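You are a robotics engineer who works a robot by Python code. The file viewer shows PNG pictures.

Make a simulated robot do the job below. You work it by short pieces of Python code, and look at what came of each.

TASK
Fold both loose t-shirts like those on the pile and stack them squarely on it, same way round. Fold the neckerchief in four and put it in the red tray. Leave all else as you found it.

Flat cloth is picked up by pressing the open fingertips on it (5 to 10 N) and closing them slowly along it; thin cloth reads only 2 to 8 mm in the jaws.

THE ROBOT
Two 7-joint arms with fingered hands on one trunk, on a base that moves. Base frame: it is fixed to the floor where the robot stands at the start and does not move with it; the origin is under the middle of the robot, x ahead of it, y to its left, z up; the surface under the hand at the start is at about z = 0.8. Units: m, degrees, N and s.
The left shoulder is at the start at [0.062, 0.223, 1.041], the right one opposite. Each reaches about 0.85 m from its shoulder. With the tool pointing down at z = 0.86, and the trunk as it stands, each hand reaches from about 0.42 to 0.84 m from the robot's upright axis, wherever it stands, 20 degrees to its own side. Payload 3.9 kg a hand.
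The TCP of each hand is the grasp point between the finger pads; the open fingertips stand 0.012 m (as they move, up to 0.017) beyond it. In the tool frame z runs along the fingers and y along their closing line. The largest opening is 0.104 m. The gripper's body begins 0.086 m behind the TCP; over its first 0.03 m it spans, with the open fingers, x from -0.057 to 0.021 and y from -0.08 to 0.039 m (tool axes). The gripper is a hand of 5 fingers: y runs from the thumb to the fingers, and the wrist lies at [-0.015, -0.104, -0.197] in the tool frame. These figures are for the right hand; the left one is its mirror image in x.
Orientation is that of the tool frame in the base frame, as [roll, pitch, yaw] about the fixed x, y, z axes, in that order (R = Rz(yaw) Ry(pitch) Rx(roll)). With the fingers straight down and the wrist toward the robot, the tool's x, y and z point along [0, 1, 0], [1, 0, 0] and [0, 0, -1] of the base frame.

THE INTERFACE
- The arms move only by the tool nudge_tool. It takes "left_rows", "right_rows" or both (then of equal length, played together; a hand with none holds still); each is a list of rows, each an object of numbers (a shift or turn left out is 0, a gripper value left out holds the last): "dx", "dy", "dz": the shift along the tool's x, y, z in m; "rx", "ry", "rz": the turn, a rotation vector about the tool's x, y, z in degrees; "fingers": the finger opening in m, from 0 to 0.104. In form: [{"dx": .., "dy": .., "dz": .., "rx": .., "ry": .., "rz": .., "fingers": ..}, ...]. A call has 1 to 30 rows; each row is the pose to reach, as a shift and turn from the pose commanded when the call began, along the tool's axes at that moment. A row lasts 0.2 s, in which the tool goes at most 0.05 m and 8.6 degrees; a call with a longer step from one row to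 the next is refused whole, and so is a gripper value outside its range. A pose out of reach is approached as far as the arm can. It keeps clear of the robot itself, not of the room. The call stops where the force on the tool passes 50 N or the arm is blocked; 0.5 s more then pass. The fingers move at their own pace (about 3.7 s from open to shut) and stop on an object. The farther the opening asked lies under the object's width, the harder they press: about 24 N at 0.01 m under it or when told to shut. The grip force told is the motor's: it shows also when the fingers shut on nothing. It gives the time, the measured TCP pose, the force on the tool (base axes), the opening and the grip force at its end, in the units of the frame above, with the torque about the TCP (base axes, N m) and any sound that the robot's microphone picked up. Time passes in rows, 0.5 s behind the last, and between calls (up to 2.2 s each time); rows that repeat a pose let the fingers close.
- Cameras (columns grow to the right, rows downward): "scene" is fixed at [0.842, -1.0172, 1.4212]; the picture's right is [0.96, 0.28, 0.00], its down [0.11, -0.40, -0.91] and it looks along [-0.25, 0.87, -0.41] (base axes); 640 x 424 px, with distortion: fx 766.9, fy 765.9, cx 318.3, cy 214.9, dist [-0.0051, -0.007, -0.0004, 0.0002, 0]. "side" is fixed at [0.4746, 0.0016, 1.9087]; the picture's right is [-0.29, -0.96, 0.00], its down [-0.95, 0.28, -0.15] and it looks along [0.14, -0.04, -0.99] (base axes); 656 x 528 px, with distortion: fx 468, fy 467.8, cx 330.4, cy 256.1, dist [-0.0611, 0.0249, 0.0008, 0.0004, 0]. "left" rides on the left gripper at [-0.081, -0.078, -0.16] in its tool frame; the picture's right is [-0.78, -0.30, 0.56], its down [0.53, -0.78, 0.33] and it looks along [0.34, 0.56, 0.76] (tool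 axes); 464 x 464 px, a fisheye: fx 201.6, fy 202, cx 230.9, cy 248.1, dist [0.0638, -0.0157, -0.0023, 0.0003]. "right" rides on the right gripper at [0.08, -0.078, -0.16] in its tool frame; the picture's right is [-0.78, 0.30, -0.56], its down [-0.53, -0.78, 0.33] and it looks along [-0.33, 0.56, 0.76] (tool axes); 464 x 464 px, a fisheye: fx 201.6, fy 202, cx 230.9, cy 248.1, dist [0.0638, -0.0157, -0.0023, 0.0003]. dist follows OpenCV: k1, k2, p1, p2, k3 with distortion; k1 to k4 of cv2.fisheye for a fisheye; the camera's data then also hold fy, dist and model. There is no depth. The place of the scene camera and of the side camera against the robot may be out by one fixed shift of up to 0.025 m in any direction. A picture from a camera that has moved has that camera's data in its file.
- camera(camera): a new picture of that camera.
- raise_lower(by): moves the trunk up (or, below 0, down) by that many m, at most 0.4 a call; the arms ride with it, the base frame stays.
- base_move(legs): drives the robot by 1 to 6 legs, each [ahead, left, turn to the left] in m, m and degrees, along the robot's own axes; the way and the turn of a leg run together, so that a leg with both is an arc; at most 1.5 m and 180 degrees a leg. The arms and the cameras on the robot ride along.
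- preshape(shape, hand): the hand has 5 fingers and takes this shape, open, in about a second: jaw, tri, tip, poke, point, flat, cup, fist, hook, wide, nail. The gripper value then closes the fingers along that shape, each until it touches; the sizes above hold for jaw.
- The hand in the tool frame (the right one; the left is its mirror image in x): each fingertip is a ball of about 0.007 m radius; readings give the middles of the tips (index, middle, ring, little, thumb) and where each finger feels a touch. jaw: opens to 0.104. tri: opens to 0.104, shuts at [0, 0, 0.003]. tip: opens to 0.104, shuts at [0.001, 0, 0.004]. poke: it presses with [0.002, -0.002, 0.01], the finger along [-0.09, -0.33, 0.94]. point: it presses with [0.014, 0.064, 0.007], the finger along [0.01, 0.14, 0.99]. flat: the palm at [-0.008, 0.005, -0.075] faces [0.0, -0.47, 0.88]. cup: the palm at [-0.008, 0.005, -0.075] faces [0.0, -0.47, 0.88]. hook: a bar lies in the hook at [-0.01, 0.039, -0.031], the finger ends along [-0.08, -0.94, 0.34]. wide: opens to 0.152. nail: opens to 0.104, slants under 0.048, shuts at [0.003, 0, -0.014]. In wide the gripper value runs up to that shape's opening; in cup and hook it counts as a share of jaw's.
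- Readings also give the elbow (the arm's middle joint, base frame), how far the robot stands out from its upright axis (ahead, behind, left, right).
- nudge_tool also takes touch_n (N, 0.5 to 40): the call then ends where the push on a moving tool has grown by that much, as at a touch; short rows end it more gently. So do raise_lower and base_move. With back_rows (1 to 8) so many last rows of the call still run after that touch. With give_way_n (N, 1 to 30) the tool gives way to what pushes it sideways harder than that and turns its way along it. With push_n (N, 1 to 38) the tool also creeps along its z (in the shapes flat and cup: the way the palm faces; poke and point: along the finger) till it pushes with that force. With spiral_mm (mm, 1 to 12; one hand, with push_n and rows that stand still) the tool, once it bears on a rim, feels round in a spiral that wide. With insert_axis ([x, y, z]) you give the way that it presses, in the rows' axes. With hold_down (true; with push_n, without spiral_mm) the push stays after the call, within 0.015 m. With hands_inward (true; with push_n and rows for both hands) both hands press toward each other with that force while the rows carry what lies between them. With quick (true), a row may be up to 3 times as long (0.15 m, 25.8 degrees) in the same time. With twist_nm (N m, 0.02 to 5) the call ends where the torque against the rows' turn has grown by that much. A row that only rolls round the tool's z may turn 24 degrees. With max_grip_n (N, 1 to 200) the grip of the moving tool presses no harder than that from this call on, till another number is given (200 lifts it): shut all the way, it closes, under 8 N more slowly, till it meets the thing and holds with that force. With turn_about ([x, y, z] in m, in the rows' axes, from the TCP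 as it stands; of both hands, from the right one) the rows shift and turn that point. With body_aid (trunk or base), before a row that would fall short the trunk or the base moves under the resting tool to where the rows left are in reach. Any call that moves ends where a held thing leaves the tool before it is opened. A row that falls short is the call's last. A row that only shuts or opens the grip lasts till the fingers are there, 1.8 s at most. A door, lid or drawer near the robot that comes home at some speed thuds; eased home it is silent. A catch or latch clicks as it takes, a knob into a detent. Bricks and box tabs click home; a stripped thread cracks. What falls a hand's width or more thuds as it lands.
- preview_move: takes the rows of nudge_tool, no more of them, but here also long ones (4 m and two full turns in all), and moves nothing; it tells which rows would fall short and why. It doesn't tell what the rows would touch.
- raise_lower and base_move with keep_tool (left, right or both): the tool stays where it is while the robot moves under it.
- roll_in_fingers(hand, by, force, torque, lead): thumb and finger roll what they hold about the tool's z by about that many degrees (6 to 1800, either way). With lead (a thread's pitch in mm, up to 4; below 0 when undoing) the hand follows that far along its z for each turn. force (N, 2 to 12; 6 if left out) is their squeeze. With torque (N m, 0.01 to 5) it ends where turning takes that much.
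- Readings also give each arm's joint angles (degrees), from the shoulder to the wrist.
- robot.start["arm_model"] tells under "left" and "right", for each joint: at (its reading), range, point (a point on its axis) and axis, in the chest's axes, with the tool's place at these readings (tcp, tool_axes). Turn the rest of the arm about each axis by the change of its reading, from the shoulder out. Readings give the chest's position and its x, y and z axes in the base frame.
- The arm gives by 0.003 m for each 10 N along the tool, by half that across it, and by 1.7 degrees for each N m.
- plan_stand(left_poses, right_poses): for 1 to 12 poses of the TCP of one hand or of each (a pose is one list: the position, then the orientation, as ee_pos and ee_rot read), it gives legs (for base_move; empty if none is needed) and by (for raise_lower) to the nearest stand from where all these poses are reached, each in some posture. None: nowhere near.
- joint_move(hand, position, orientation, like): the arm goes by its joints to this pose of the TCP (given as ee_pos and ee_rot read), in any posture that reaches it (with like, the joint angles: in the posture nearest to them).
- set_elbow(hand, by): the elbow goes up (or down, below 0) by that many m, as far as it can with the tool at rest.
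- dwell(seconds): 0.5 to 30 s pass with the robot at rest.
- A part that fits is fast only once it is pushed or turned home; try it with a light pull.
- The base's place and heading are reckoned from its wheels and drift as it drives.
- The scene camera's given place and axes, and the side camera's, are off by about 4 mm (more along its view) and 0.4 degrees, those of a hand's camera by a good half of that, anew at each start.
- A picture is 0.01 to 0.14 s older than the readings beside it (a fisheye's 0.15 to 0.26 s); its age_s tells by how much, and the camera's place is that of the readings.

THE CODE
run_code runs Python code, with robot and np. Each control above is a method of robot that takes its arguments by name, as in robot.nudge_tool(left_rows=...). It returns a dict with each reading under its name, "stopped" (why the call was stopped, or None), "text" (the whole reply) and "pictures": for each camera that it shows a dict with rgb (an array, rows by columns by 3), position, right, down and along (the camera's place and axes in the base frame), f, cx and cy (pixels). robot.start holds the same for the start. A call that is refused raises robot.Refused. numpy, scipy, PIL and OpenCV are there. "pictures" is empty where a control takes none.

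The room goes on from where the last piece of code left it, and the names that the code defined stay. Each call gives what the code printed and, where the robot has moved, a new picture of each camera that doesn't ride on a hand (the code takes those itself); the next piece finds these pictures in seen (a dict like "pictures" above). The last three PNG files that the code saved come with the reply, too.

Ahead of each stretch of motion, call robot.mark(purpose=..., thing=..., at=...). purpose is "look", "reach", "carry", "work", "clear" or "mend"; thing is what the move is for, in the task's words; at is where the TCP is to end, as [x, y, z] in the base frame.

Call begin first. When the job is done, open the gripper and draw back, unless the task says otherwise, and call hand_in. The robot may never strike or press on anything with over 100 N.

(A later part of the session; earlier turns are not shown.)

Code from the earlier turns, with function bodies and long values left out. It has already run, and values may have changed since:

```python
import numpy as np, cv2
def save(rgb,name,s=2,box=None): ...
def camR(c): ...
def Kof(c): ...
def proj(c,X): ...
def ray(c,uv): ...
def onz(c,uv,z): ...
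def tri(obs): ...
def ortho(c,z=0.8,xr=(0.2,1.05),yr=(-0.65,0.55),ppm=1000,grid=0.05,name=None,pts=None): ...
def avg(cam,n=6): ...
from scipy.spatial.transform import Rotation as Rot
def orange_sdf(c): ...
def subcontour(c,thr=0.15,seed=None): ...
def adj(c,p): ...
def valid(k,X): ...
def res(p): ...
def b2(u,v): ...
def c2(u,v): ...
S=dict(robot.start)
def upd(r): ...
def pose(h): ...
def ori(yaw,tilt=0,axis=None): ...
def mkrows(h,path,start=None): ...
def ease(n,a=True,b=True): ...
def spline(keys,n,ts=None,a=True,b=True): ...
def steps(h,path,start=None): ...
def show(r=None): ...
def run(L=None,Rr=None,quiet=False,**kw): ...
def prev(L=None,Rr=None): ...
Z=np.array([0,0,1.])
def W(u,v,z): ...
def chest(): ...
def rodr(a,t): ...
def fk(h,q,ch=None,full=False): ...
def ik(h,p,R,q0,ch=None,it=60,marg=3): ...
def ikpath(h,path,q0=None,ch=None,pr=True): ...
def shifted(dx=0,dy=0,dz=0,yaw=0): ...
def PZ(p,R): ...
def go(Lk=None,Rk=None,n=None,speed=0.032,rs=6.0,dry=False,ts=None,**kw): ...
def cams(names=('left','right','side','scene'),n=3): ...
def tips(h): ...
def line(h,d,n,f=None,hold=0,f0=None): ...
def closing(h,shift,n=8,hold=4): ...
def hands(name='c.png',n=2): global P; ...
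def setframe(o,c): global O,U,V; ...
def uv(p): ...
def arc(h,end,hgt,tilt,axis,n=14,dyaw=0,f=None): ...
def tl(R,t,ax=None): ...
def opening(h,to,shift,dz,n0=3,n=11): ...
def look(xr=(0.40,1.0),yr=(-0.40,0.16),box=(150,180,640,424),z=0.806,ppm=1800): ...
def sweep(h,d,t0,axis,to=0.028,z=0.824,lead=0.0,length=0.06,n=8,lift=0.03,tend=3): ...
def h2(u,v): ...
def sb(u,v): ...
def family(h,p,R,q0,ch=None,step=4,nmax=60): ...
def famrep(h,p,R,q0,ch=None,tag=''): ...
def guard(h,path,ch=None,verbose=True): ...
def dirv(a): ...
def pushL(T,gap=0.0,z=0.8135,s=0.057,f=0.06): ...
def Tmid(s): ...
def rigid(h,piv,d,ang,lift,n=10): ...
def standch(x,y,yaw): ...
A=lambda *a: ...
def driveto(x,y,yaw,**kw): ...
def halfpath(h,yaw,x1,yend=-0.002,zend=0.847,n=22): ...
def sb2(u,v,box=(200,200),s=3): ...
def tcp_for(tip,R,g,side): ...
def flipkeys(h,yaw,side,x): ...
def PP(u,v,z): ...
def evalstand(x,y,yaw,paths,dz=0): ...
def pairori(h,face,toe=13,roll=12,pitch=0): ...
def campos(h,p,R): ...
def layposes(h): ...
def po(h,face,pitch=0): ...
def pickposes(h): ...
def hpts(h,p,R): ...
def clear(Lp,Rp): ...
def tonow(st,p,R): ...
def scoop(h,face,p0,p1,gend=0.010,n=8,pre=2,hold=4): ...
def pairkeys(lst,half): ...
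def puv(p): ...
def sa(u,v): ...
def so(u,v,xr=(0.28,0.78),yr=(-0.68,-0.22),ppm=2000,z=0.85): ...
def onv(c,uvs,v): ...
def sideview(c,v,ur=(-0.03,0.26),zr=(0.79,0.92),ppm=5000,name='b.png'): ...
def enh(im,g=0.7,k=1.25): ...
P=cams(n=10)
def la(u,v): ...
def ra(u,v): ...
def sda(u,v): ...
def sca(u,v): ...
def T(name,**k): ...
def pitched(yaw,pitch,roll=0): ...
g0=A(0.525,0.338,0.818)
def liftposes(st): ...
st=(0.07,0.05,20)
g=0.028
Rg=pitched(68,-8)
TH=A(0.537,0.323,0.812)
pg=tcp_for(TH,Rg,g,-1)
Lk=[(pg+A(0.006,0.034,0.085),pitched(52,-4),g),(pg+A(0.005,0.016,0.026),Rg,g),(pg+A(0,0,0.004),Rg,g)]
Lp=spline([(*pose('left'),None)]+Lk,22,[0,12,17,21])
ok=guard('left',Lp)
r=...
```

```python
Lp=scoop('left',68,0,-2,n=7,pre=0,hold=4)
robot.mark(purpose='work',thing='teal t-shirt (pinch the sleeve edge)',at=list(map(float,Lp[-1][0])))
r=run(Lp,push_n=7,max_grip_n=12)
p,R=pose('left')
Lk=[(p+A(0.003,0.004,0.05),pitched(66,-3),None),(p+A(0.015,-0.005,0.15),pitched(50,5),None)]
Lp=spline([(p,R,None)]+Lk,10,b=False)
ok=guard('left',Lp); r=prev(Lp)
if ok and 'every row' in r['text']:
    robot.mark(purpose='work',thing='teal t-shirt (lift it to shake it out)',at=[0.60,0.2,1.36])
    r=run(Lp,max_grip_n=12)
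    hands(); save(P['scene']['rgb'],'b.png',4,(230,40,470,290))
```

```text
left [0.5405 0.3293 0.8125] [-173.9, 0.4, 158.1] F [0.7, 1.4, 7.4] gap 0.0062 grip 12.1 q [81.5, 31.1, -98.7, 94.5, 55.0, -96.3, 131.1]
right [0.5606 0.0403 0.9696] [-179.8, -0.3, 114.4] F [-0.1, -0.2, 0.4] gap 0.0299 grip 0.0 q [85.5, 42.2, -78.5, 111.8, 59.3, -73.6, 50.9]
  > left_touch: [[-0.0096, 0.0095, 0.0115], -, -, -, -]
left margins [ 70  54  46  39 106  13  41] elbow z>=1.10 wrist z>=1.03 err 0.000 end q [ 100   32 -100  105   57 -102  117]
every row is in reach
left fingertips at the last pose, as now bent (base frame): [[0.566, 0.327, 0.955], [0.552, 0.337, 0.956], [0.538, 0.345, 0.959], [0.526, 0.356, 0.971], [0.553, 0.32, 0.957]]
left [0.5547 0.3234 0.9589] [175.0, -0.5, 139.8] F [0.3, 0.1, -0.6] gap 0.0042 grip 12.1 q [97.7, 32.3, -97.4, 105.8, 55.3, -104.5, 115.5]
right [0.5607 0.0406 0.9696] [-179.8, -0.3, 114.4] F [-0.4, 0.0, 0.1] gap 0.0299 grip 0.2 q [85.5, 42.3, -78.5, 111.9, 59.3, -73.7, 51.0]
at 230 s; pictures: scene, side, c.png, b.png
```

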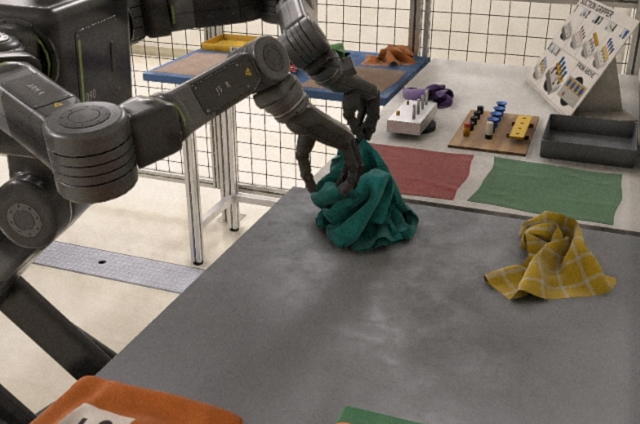

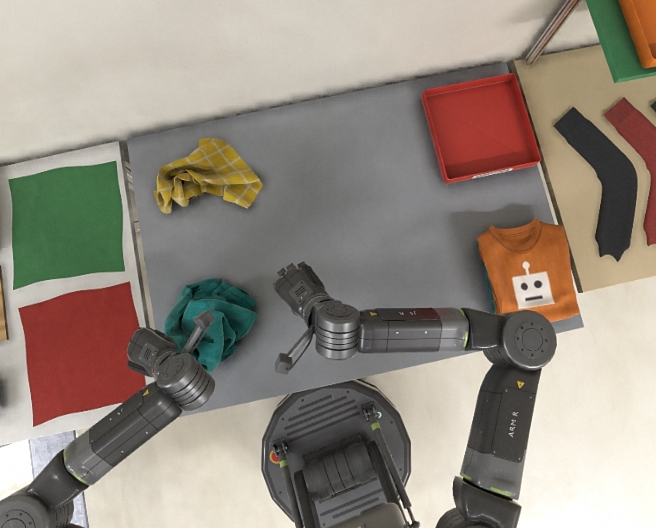

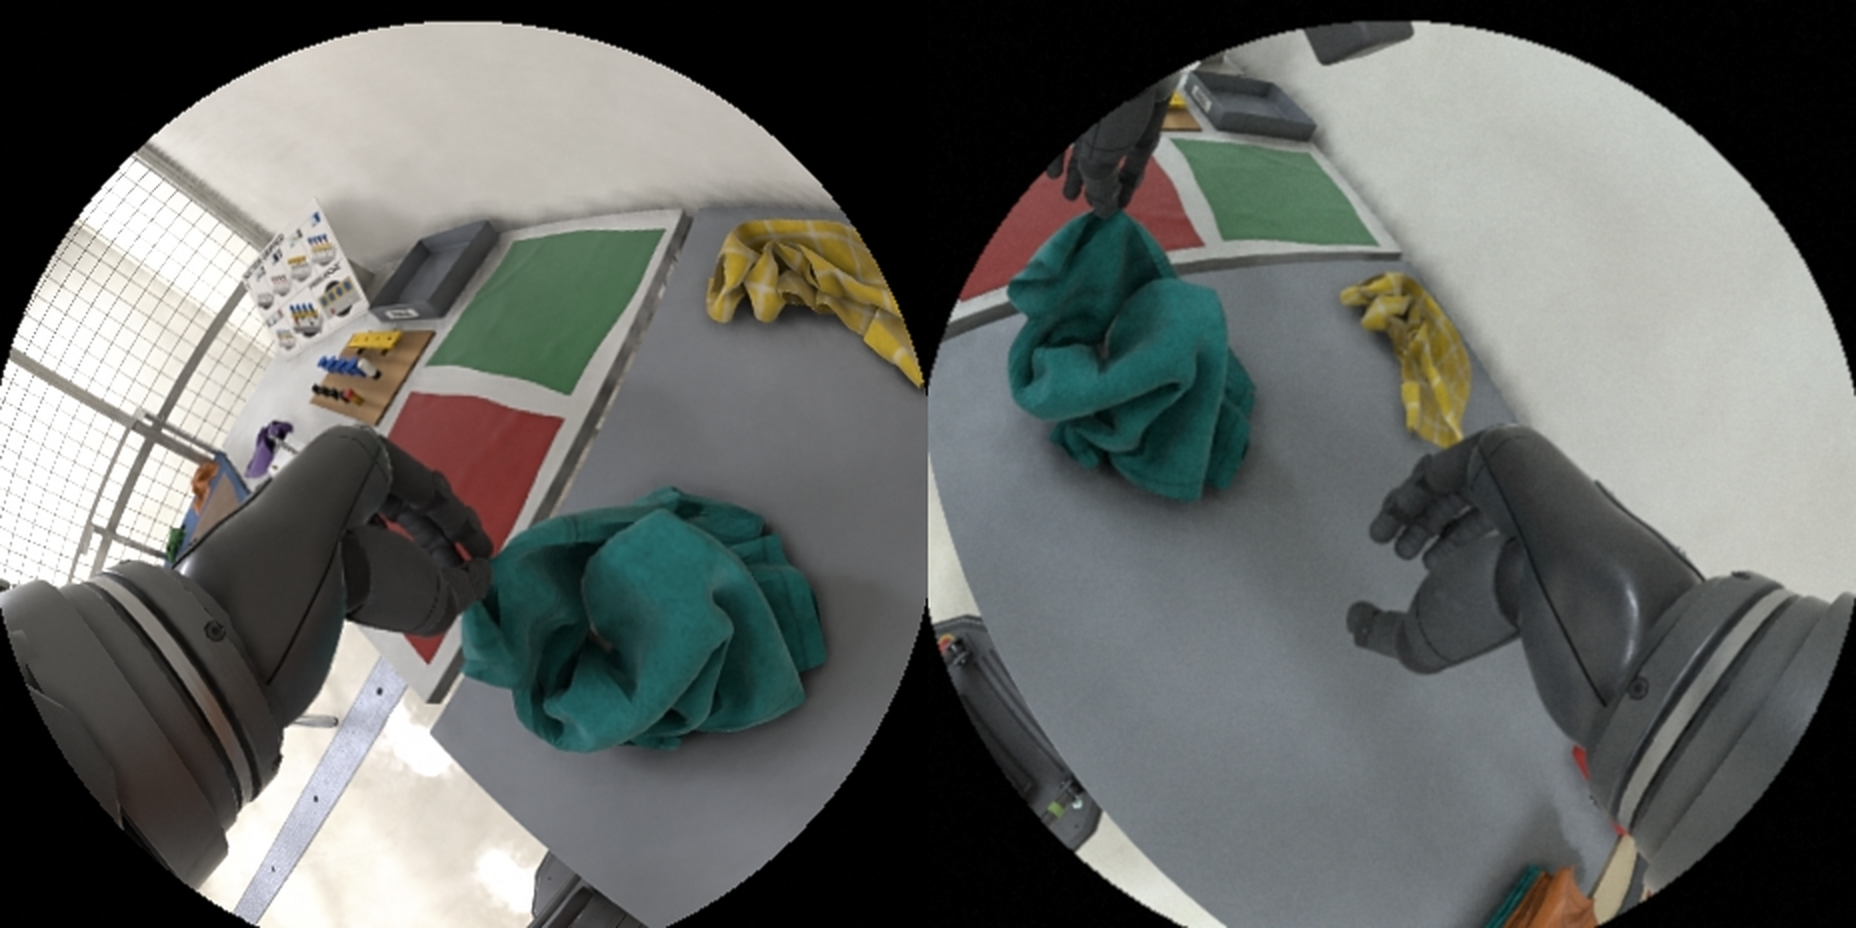

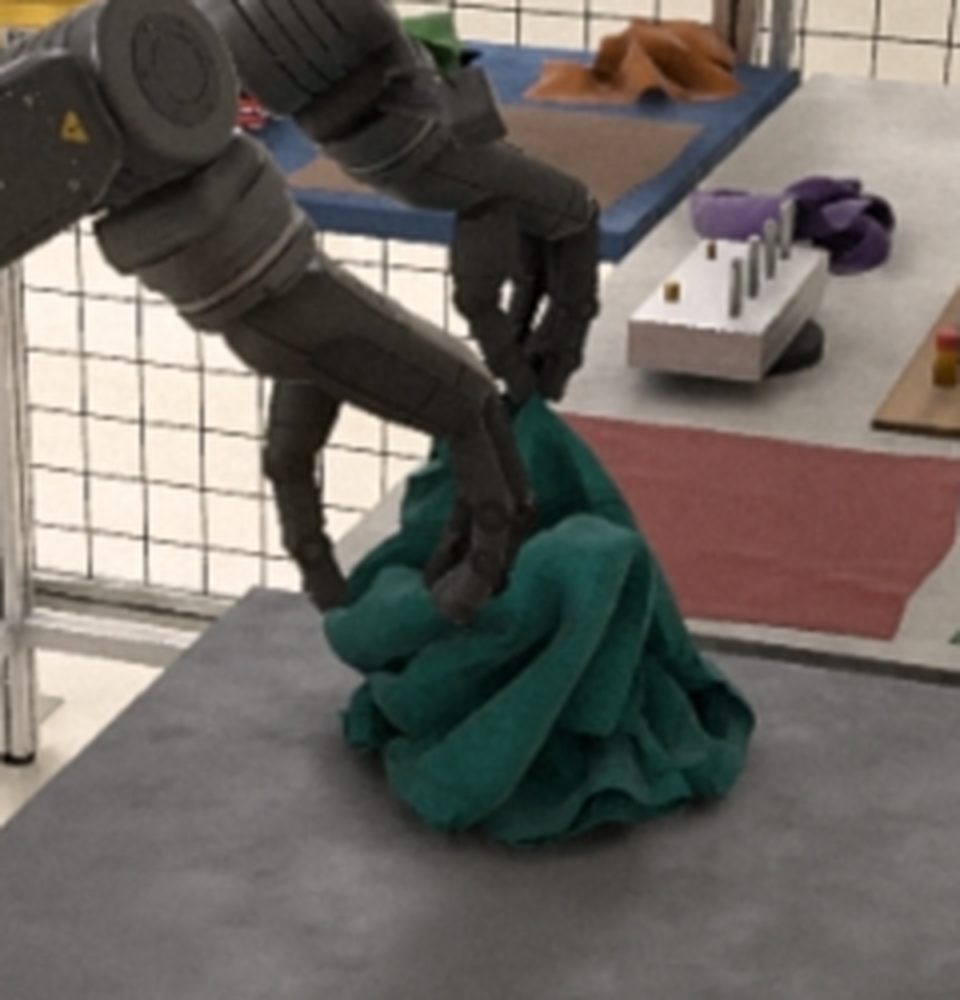

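```python
p,R=pose('left')
Lk=[(A(0.585,0.285,1.10),pitched(35,18),None),(A(0.615,0.24,1.26),pitched(12,35),None),(A(0.625,0.215,1.385),pitched(-8,50),None)]
Lp=spline([(p,R,None)]+Lk,24)
print(steps('left',Lp))
ok=guard('left',Lp); r=prev(Lp)
if ok and 'every row' in r['text']:
    r=run(Lp,max_grip_n=12)
    hands(); save(enh(P['scene']['rgb']),'b.png',4,(280,0,520,290)); save(enh(P['side']['rgb']),'a.png',4,(40,130,330,400))
```

```text
[np.float64(0.0240115452360484), np.float64(4.078772604626013)]
left margins [ 51  51  50  38 109  10  57] elbow z>=1.18 wrist z>=1.15 err 0.000 end q [119  31 -72  96  44 -68  60]
every row is in reach
left fingertips at the last pose, as now bent (base frame): [[0.633, 0.21, 1.389], [0.631, 0.227, 1.387], [0.63, 0.244, 1.386], [0.625, 0.259, 1.396], [0.623, 0.217, 1.382]]
STOPPED stopped in row 11 (left hand): the held thing left the tool; the commanded pose is now the measured one
left [0.5951 0.2724 1.145 ] [157.4, 0.7, 118.9] F [0.2, 0.1, -0.2] gap 0.0 grip 3.1 q [117.7, 27.5, -95.8, 105.4, 53.4, -99.3, 96.5]
right [0.561  0.0403 0.9692] [-179.8, -0.3, 114.4] F [-0.2, -0.2, 0.4] gap 0.0299 grip 0.0 q [85.4, 42.2, -78.6, 111.8, 59.2, -73.5, 51.0]
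at 233 s; pictures: scene, side, c.png, b.png, a.png
```

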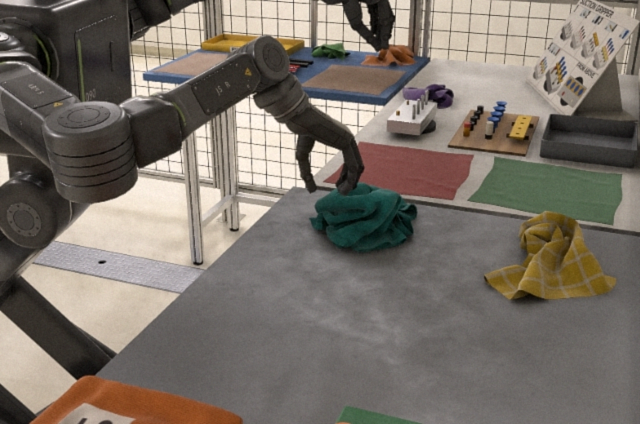

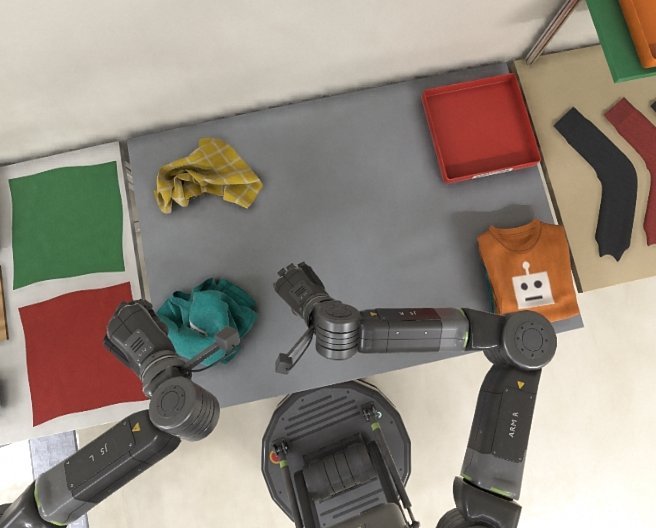

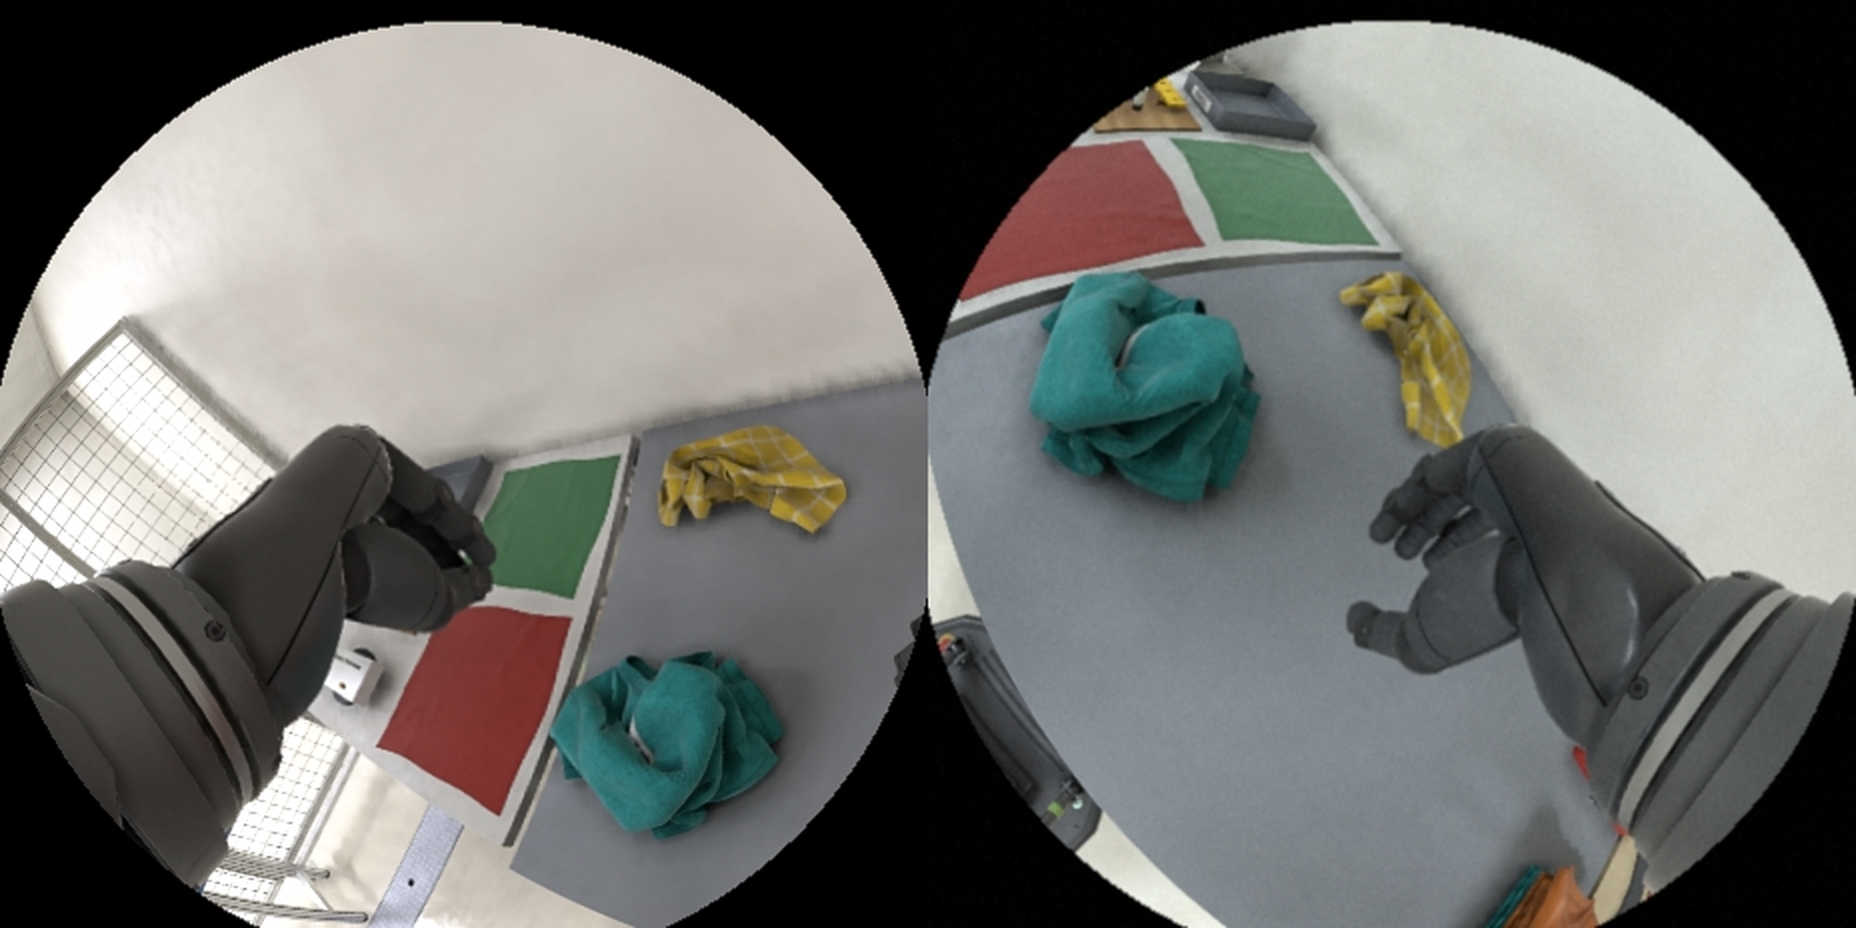

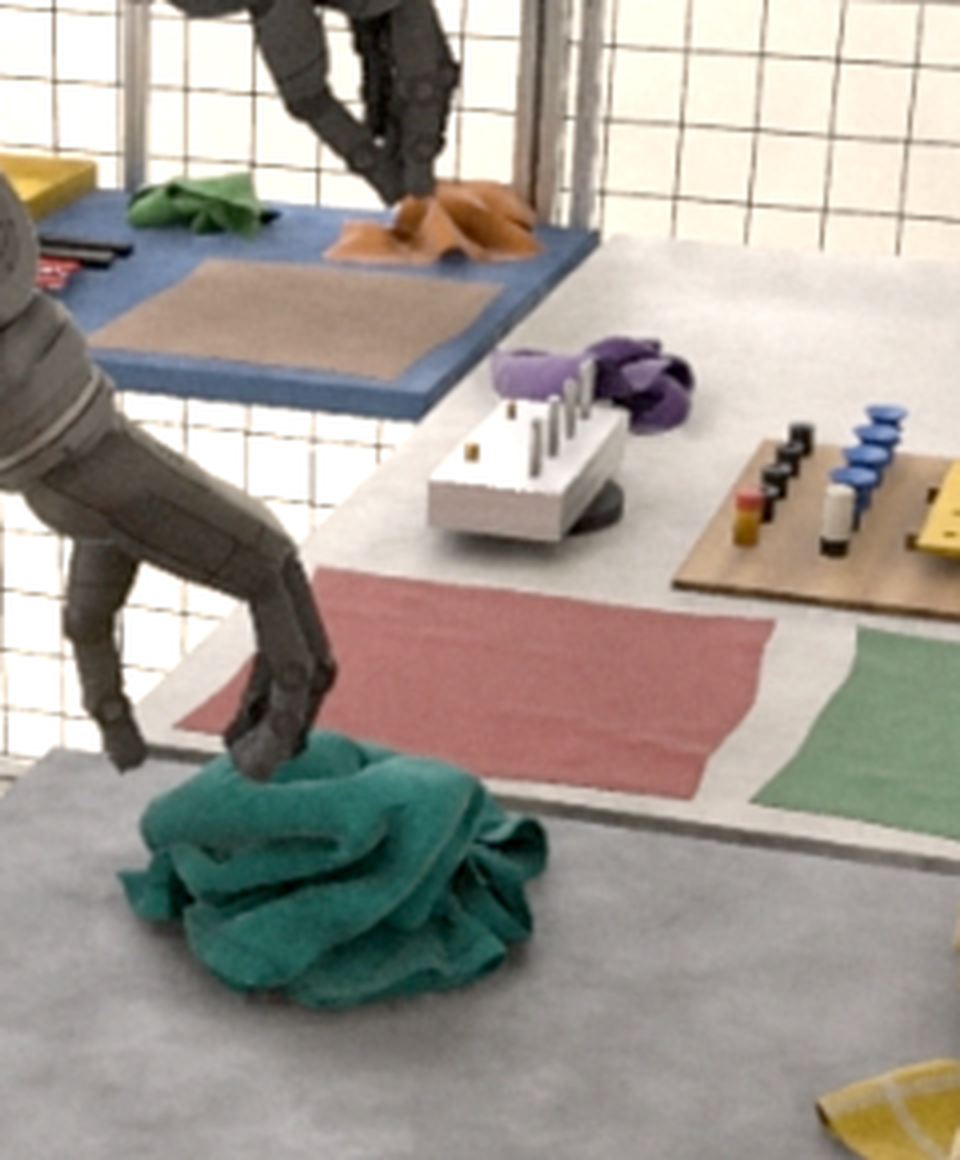

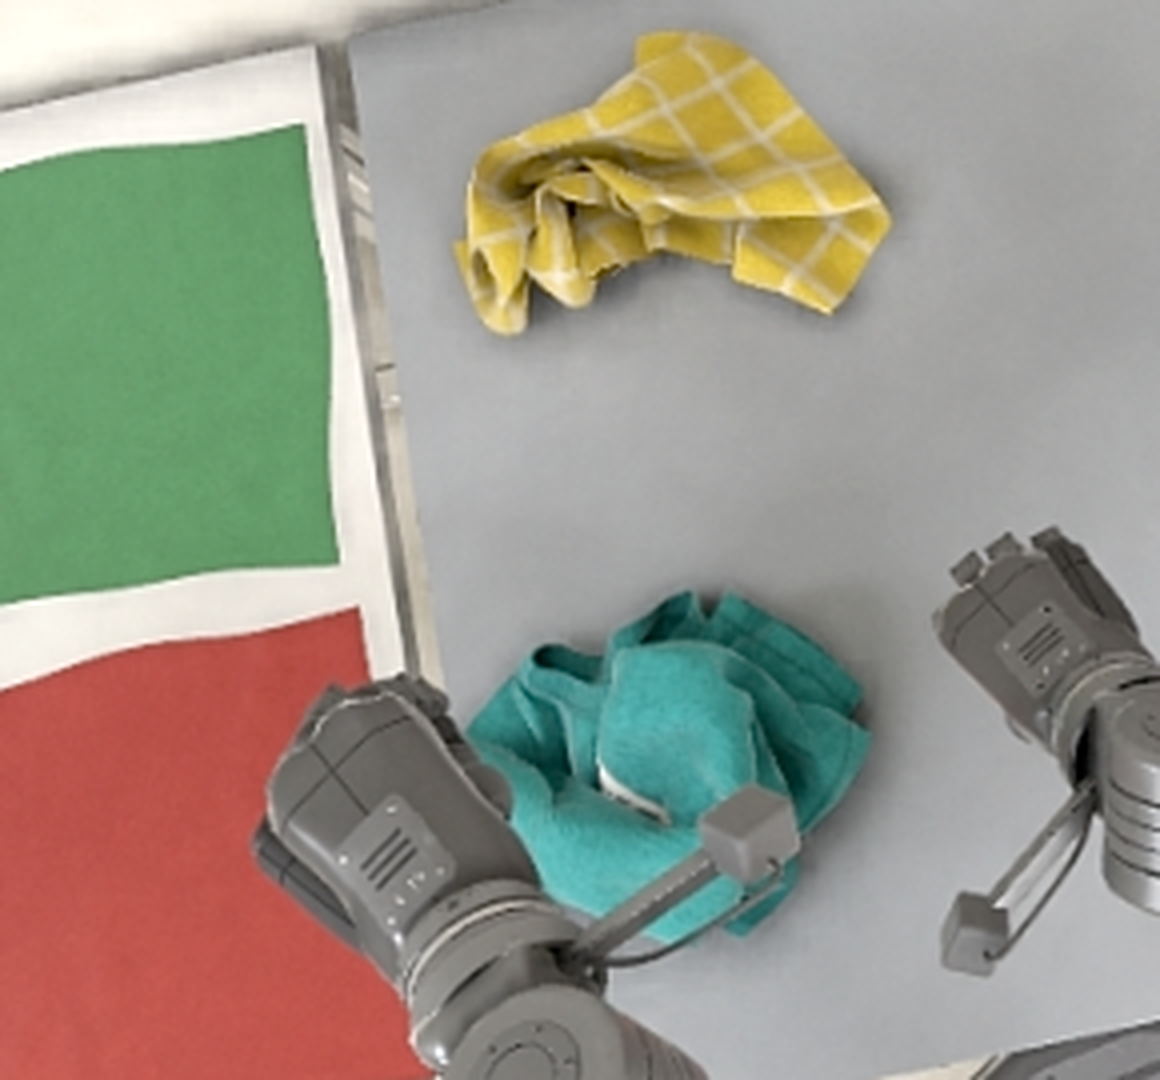

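```python
P=cams(n=10)
save(enh(P['left']['rgb']),'a.png',10,(268,315,400,428))
save(enh(P['right']['rgb'],0.6,1.4),'b.png',9,(42,128,175,258))
save(enh(P['side']['rgb']),'c.png',10,(148,268,268,375))
```

```text
at 234 s; pictures: a.png, b.png, c.png
```

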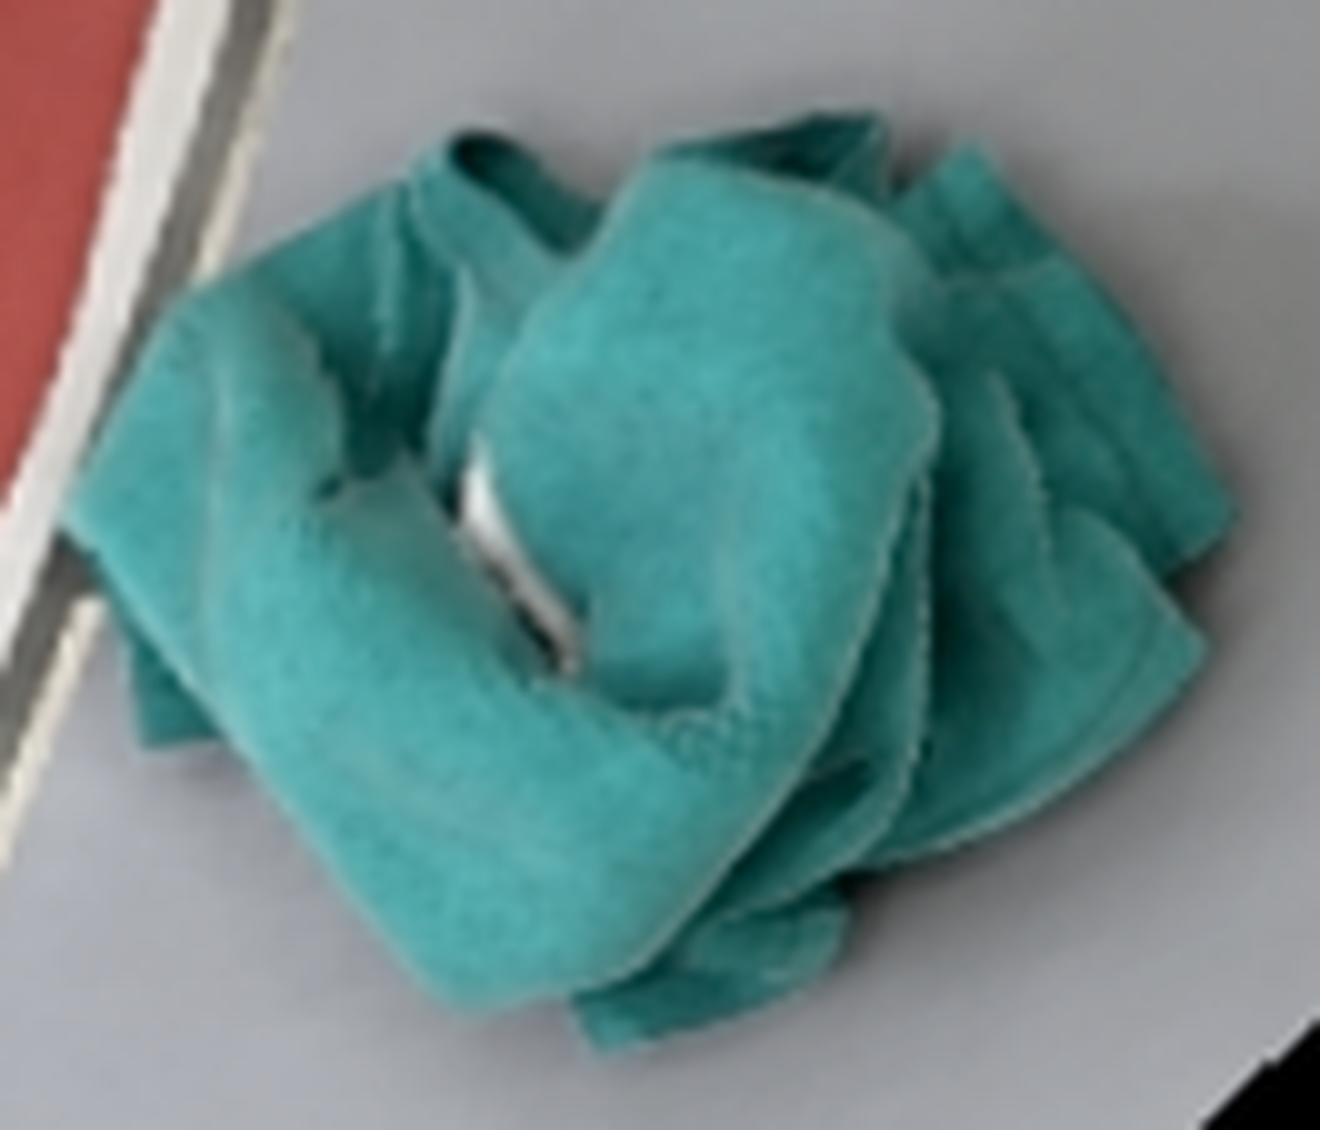

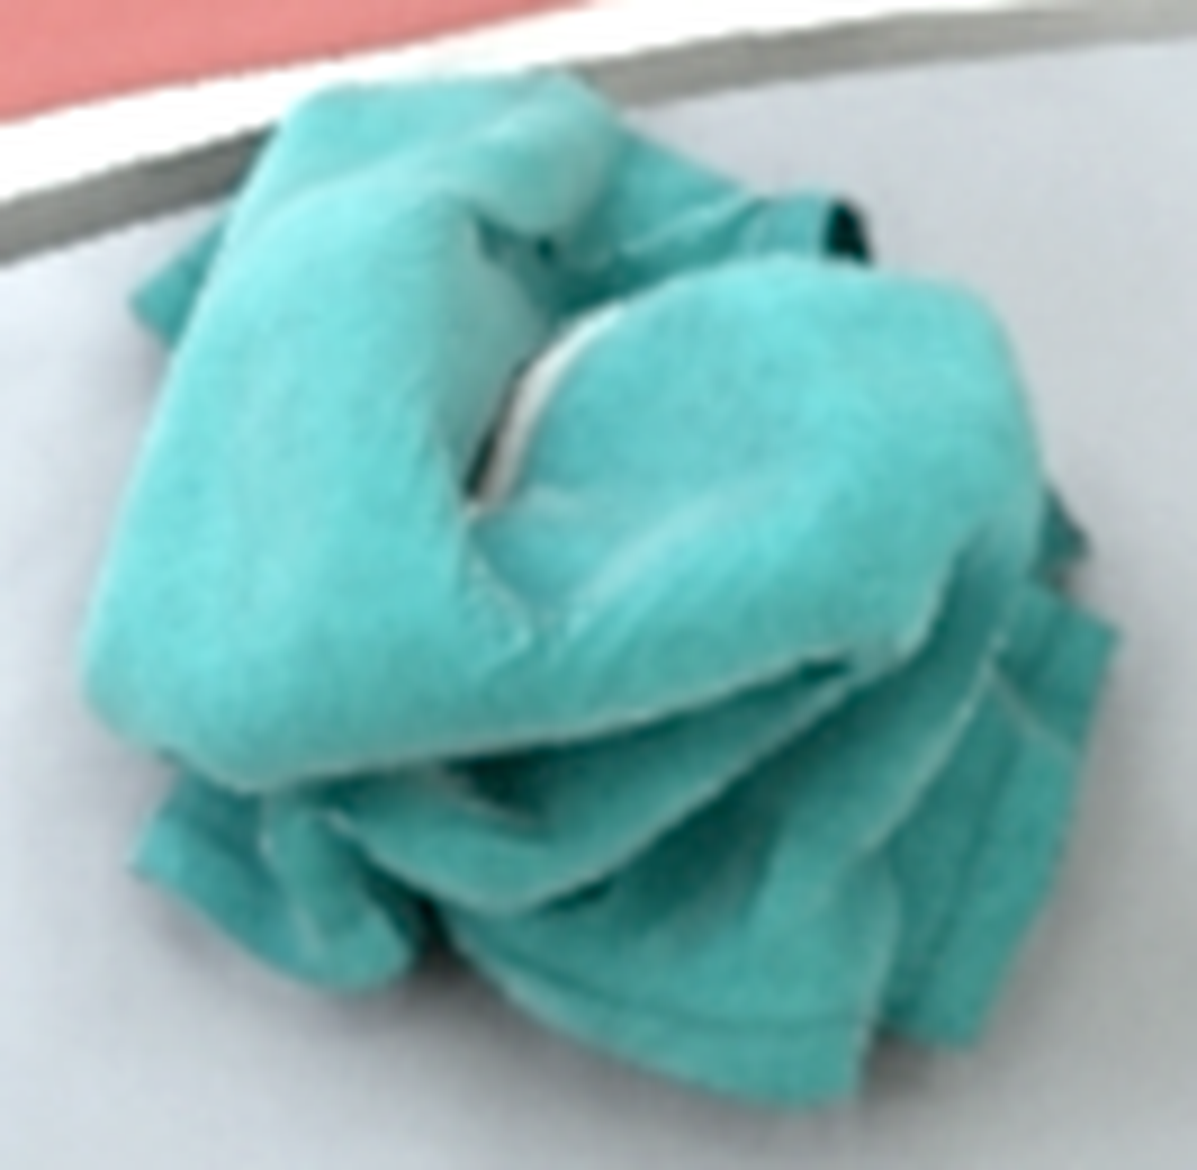

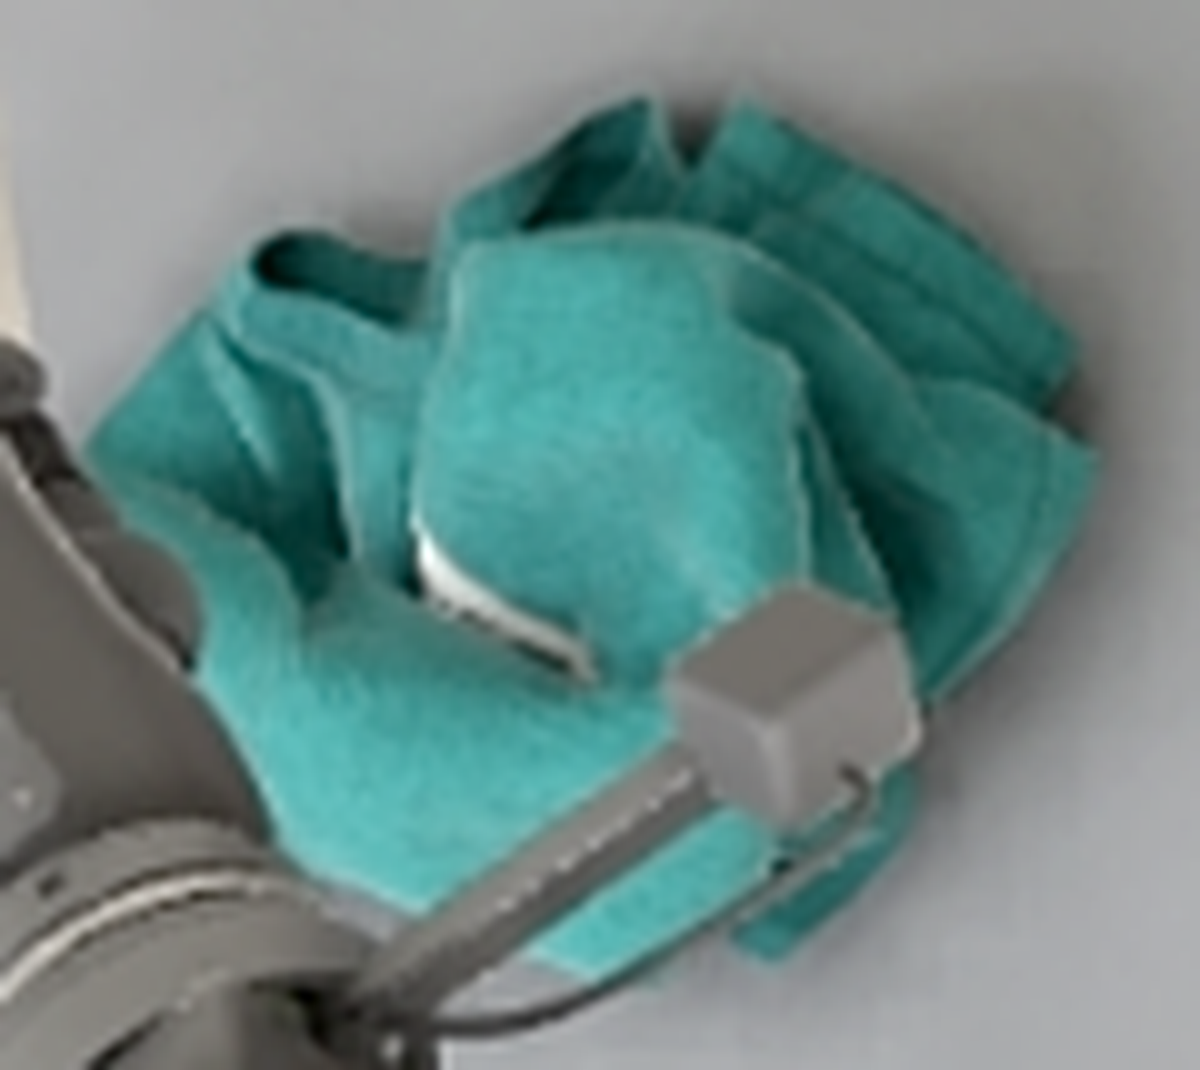

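```python
def mk(box,s): return lambda u,v: ((u+0.5)/s-0.5+box[0],(v+0.5)/s-0.5+box[1])
la=mk((268,315),10); ra=mk((42,128),9); sda=mk((148,268),10); sca=mk((295,170),10)
save(enh(P['scene']['rgb']),'a.png',10,(295,170,430,262))
T('collartip',l=(452,138),r=(840,200),sd=(255,245))
T('collarbase',l=(400,180),r=(750,195),sd=(212,310))
T('shoulder',l=(200,295),r=(570,75))
T('sleevebend',l=(62,520),r=(305,95))
T('cuffcorner',l=(140,748),r=(132,302))
T('tip2',l=(880,115),r=(1088,548),sd=(650,97))
T('cuff2a',l=(972,145),r=(1120,632),sd=(745,97))
T('cuff2b',l=(1240,515),r=(970,1048),sd=(1078,350))
T('hemcorner',l=(605,1055),r=(132,868),sd=(768,962))
T('dimple',l=(330,490),r=(545,245),sd=(305,610))
T('collarfront',l=(568,255),sd=(415,328))
T('pleat',l=(465,265),sd=(315,372))
T('pleat2',l=(432,440),sd=(352,555))
```

```text
collartip [0.662 0.324 0.826] [array([-0.6,  1.6]), array([ 0.6, -0.3]), array([ 0.2, -1.2])]
collarbase [0.653 0.341 0.813] [array([-1.1,  2.5]), array([ 1.6, -0.2]), array([ 0. , -1.4])]
shoulder [0.623 0.382 0.822] [array([-0.6,  0.6]), array([0.9, 0.2])]
sleevebend [0.566 0.405 0.817] [array([-0.,  0.]), array([0., 0.])]
cuffcorner [0.517 0.376 0.803] [array([-0.3,  0.3]), array([0.5, 0.1])]
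tip2 [0.671 0.227 0.815] [array([-0.6,  1.8]), array([-0.1, -1.1]), array([ 0.9, -1.6])]
cuff2a [0.664 0.205 0.817] [array([-0.4,  1.5]), array([-0.3, -1.2]), array([ 0.9, -1.4])]
cuff2b [0.586 0.145 0.815] [array([-0.8,  2.3]), array([-0.3, -1.9]), array([ 1.3, -1.8])]
hemcorner [0.471 0.258 0.795] [array([-1.6,  0.8]), array([0.1, 0.5]), array([ 0.5, -1.3])]
dimple [0.58  0.325 0.844] [array([ 0.9, -0.2]), array([-4.6, -1.3]), array([ 0.9, -3. ])]
collarfront [0.626 0.278 0.869] [array([-1.6,  0.5]), array([ 1.2, -1. ])]
pleat [0.626 0.306 0.855] [array([-1.8,  0.9]), array([ 1.3, -1.4])]
pleat2 [0.586 0.308 0.851] [array([-2.5,  1.9]), array([ 1.5, -2.5])]
at 234 s; pictures: a.png
```

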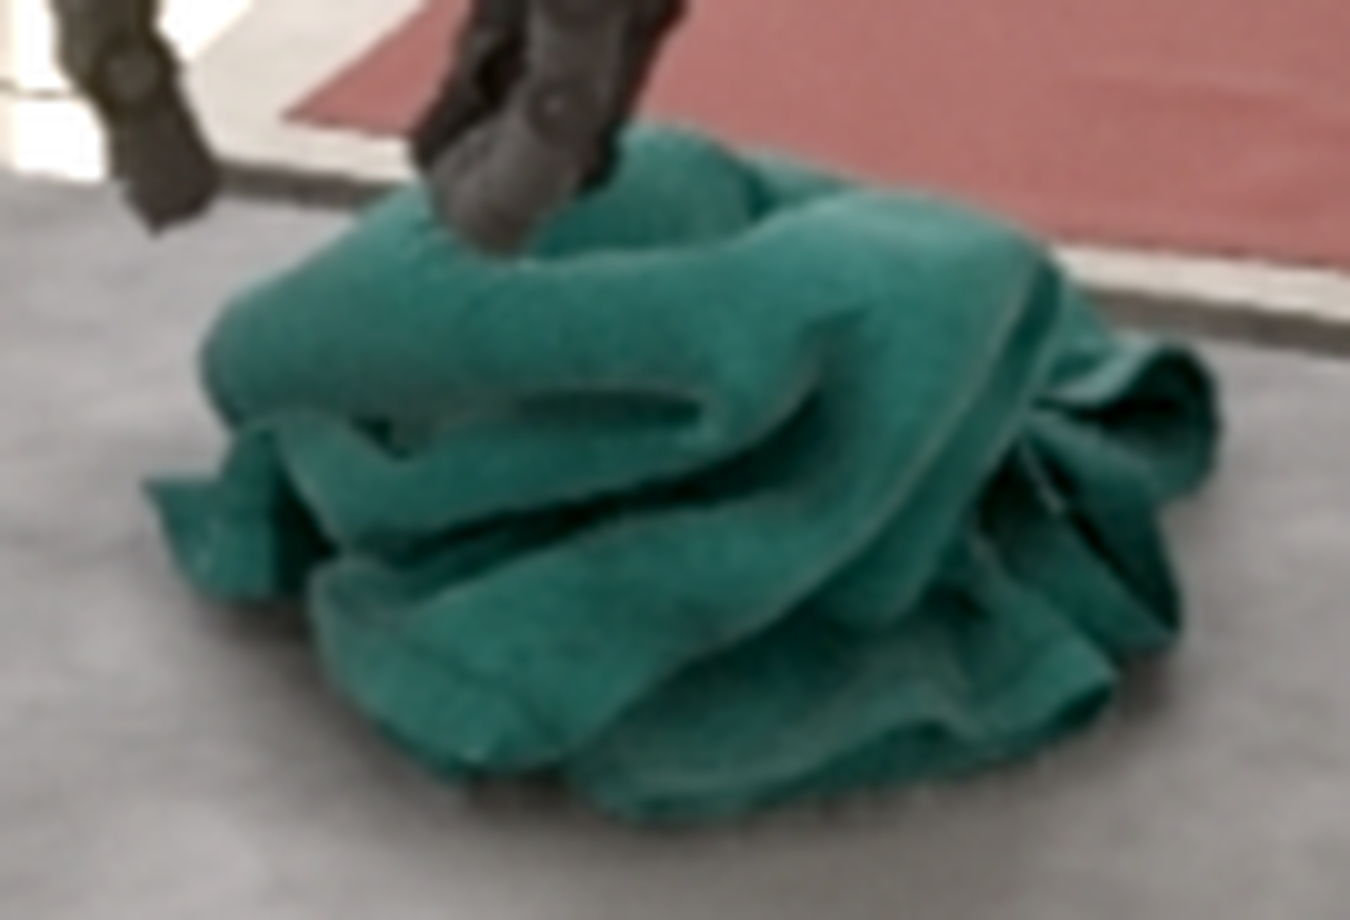

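```python
g=0.042; Rg=pitched(40,-5)
TH=A(0.602,0.328,0.812); pg=tcp_for(TH,Rg,g,-1); print(pg)
Lp=spline([(*pose('left'),None),(pg+A(-0.004,-0.01,0.15),pitched(37,3),g),(pg+Z*0.075,Rg,g)],13)
ok=guard('left',Lp); r=prev(Lp)
if ok and 'every row' in r['text']:
    robot.mark(purpose='mend',thing='teal t-shirt (grip anew at the shoulder)',at=list(map(float,pg)))
    r=run(Lp)
    hands(n=5); 
    ortho(P['left'],z=0.825,xr=(0.50,0.72),yr=(0.22,0.44),ppm=4000,grid=0.02,name='a.png')
    save(enh(P['right']['rgb'],0.6,1.4),'b.png',8,(42,110,175,230))
```

```text
[0.624  0.3465 0.8135]
left margins [ 53  51  49  39 108  16  76] elbow z>=1.14 wrist z>=1.09 err 0.000 end q [ 91  33 -98  85  56 -82  94]
every row is in reach
left fingertips at the last pose, as now bent (base frame): [[0.631, 0.345, 0.883], [0.619, 0.357, 0.884], [0.609, 0.37, 0.888], [0.602, 0.384, 0.9], [0.619, 0.345, 0.886]]
left [0.6243 0.3464 0.8882] [-175.1, 0.1, 129.7] F [-0.1, 0.1, 0.0] gap 0.0408 grip 0.0 q [92.6, 32.6, -100.6, 86.3, 57.7, -80.2, 95.1]
right [0.5608 0.0407 0.9695] [-179.8, -0.2, 114.4] F [0.0, -0.2, 0.0] gap 0.0299 grip 0.0 q [85.4, 42.3, -78.5, 111.9, 59.2, -73.6, 51.0]
at 237 s; pictures: scene, side, c.png, a.png, b.png
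```

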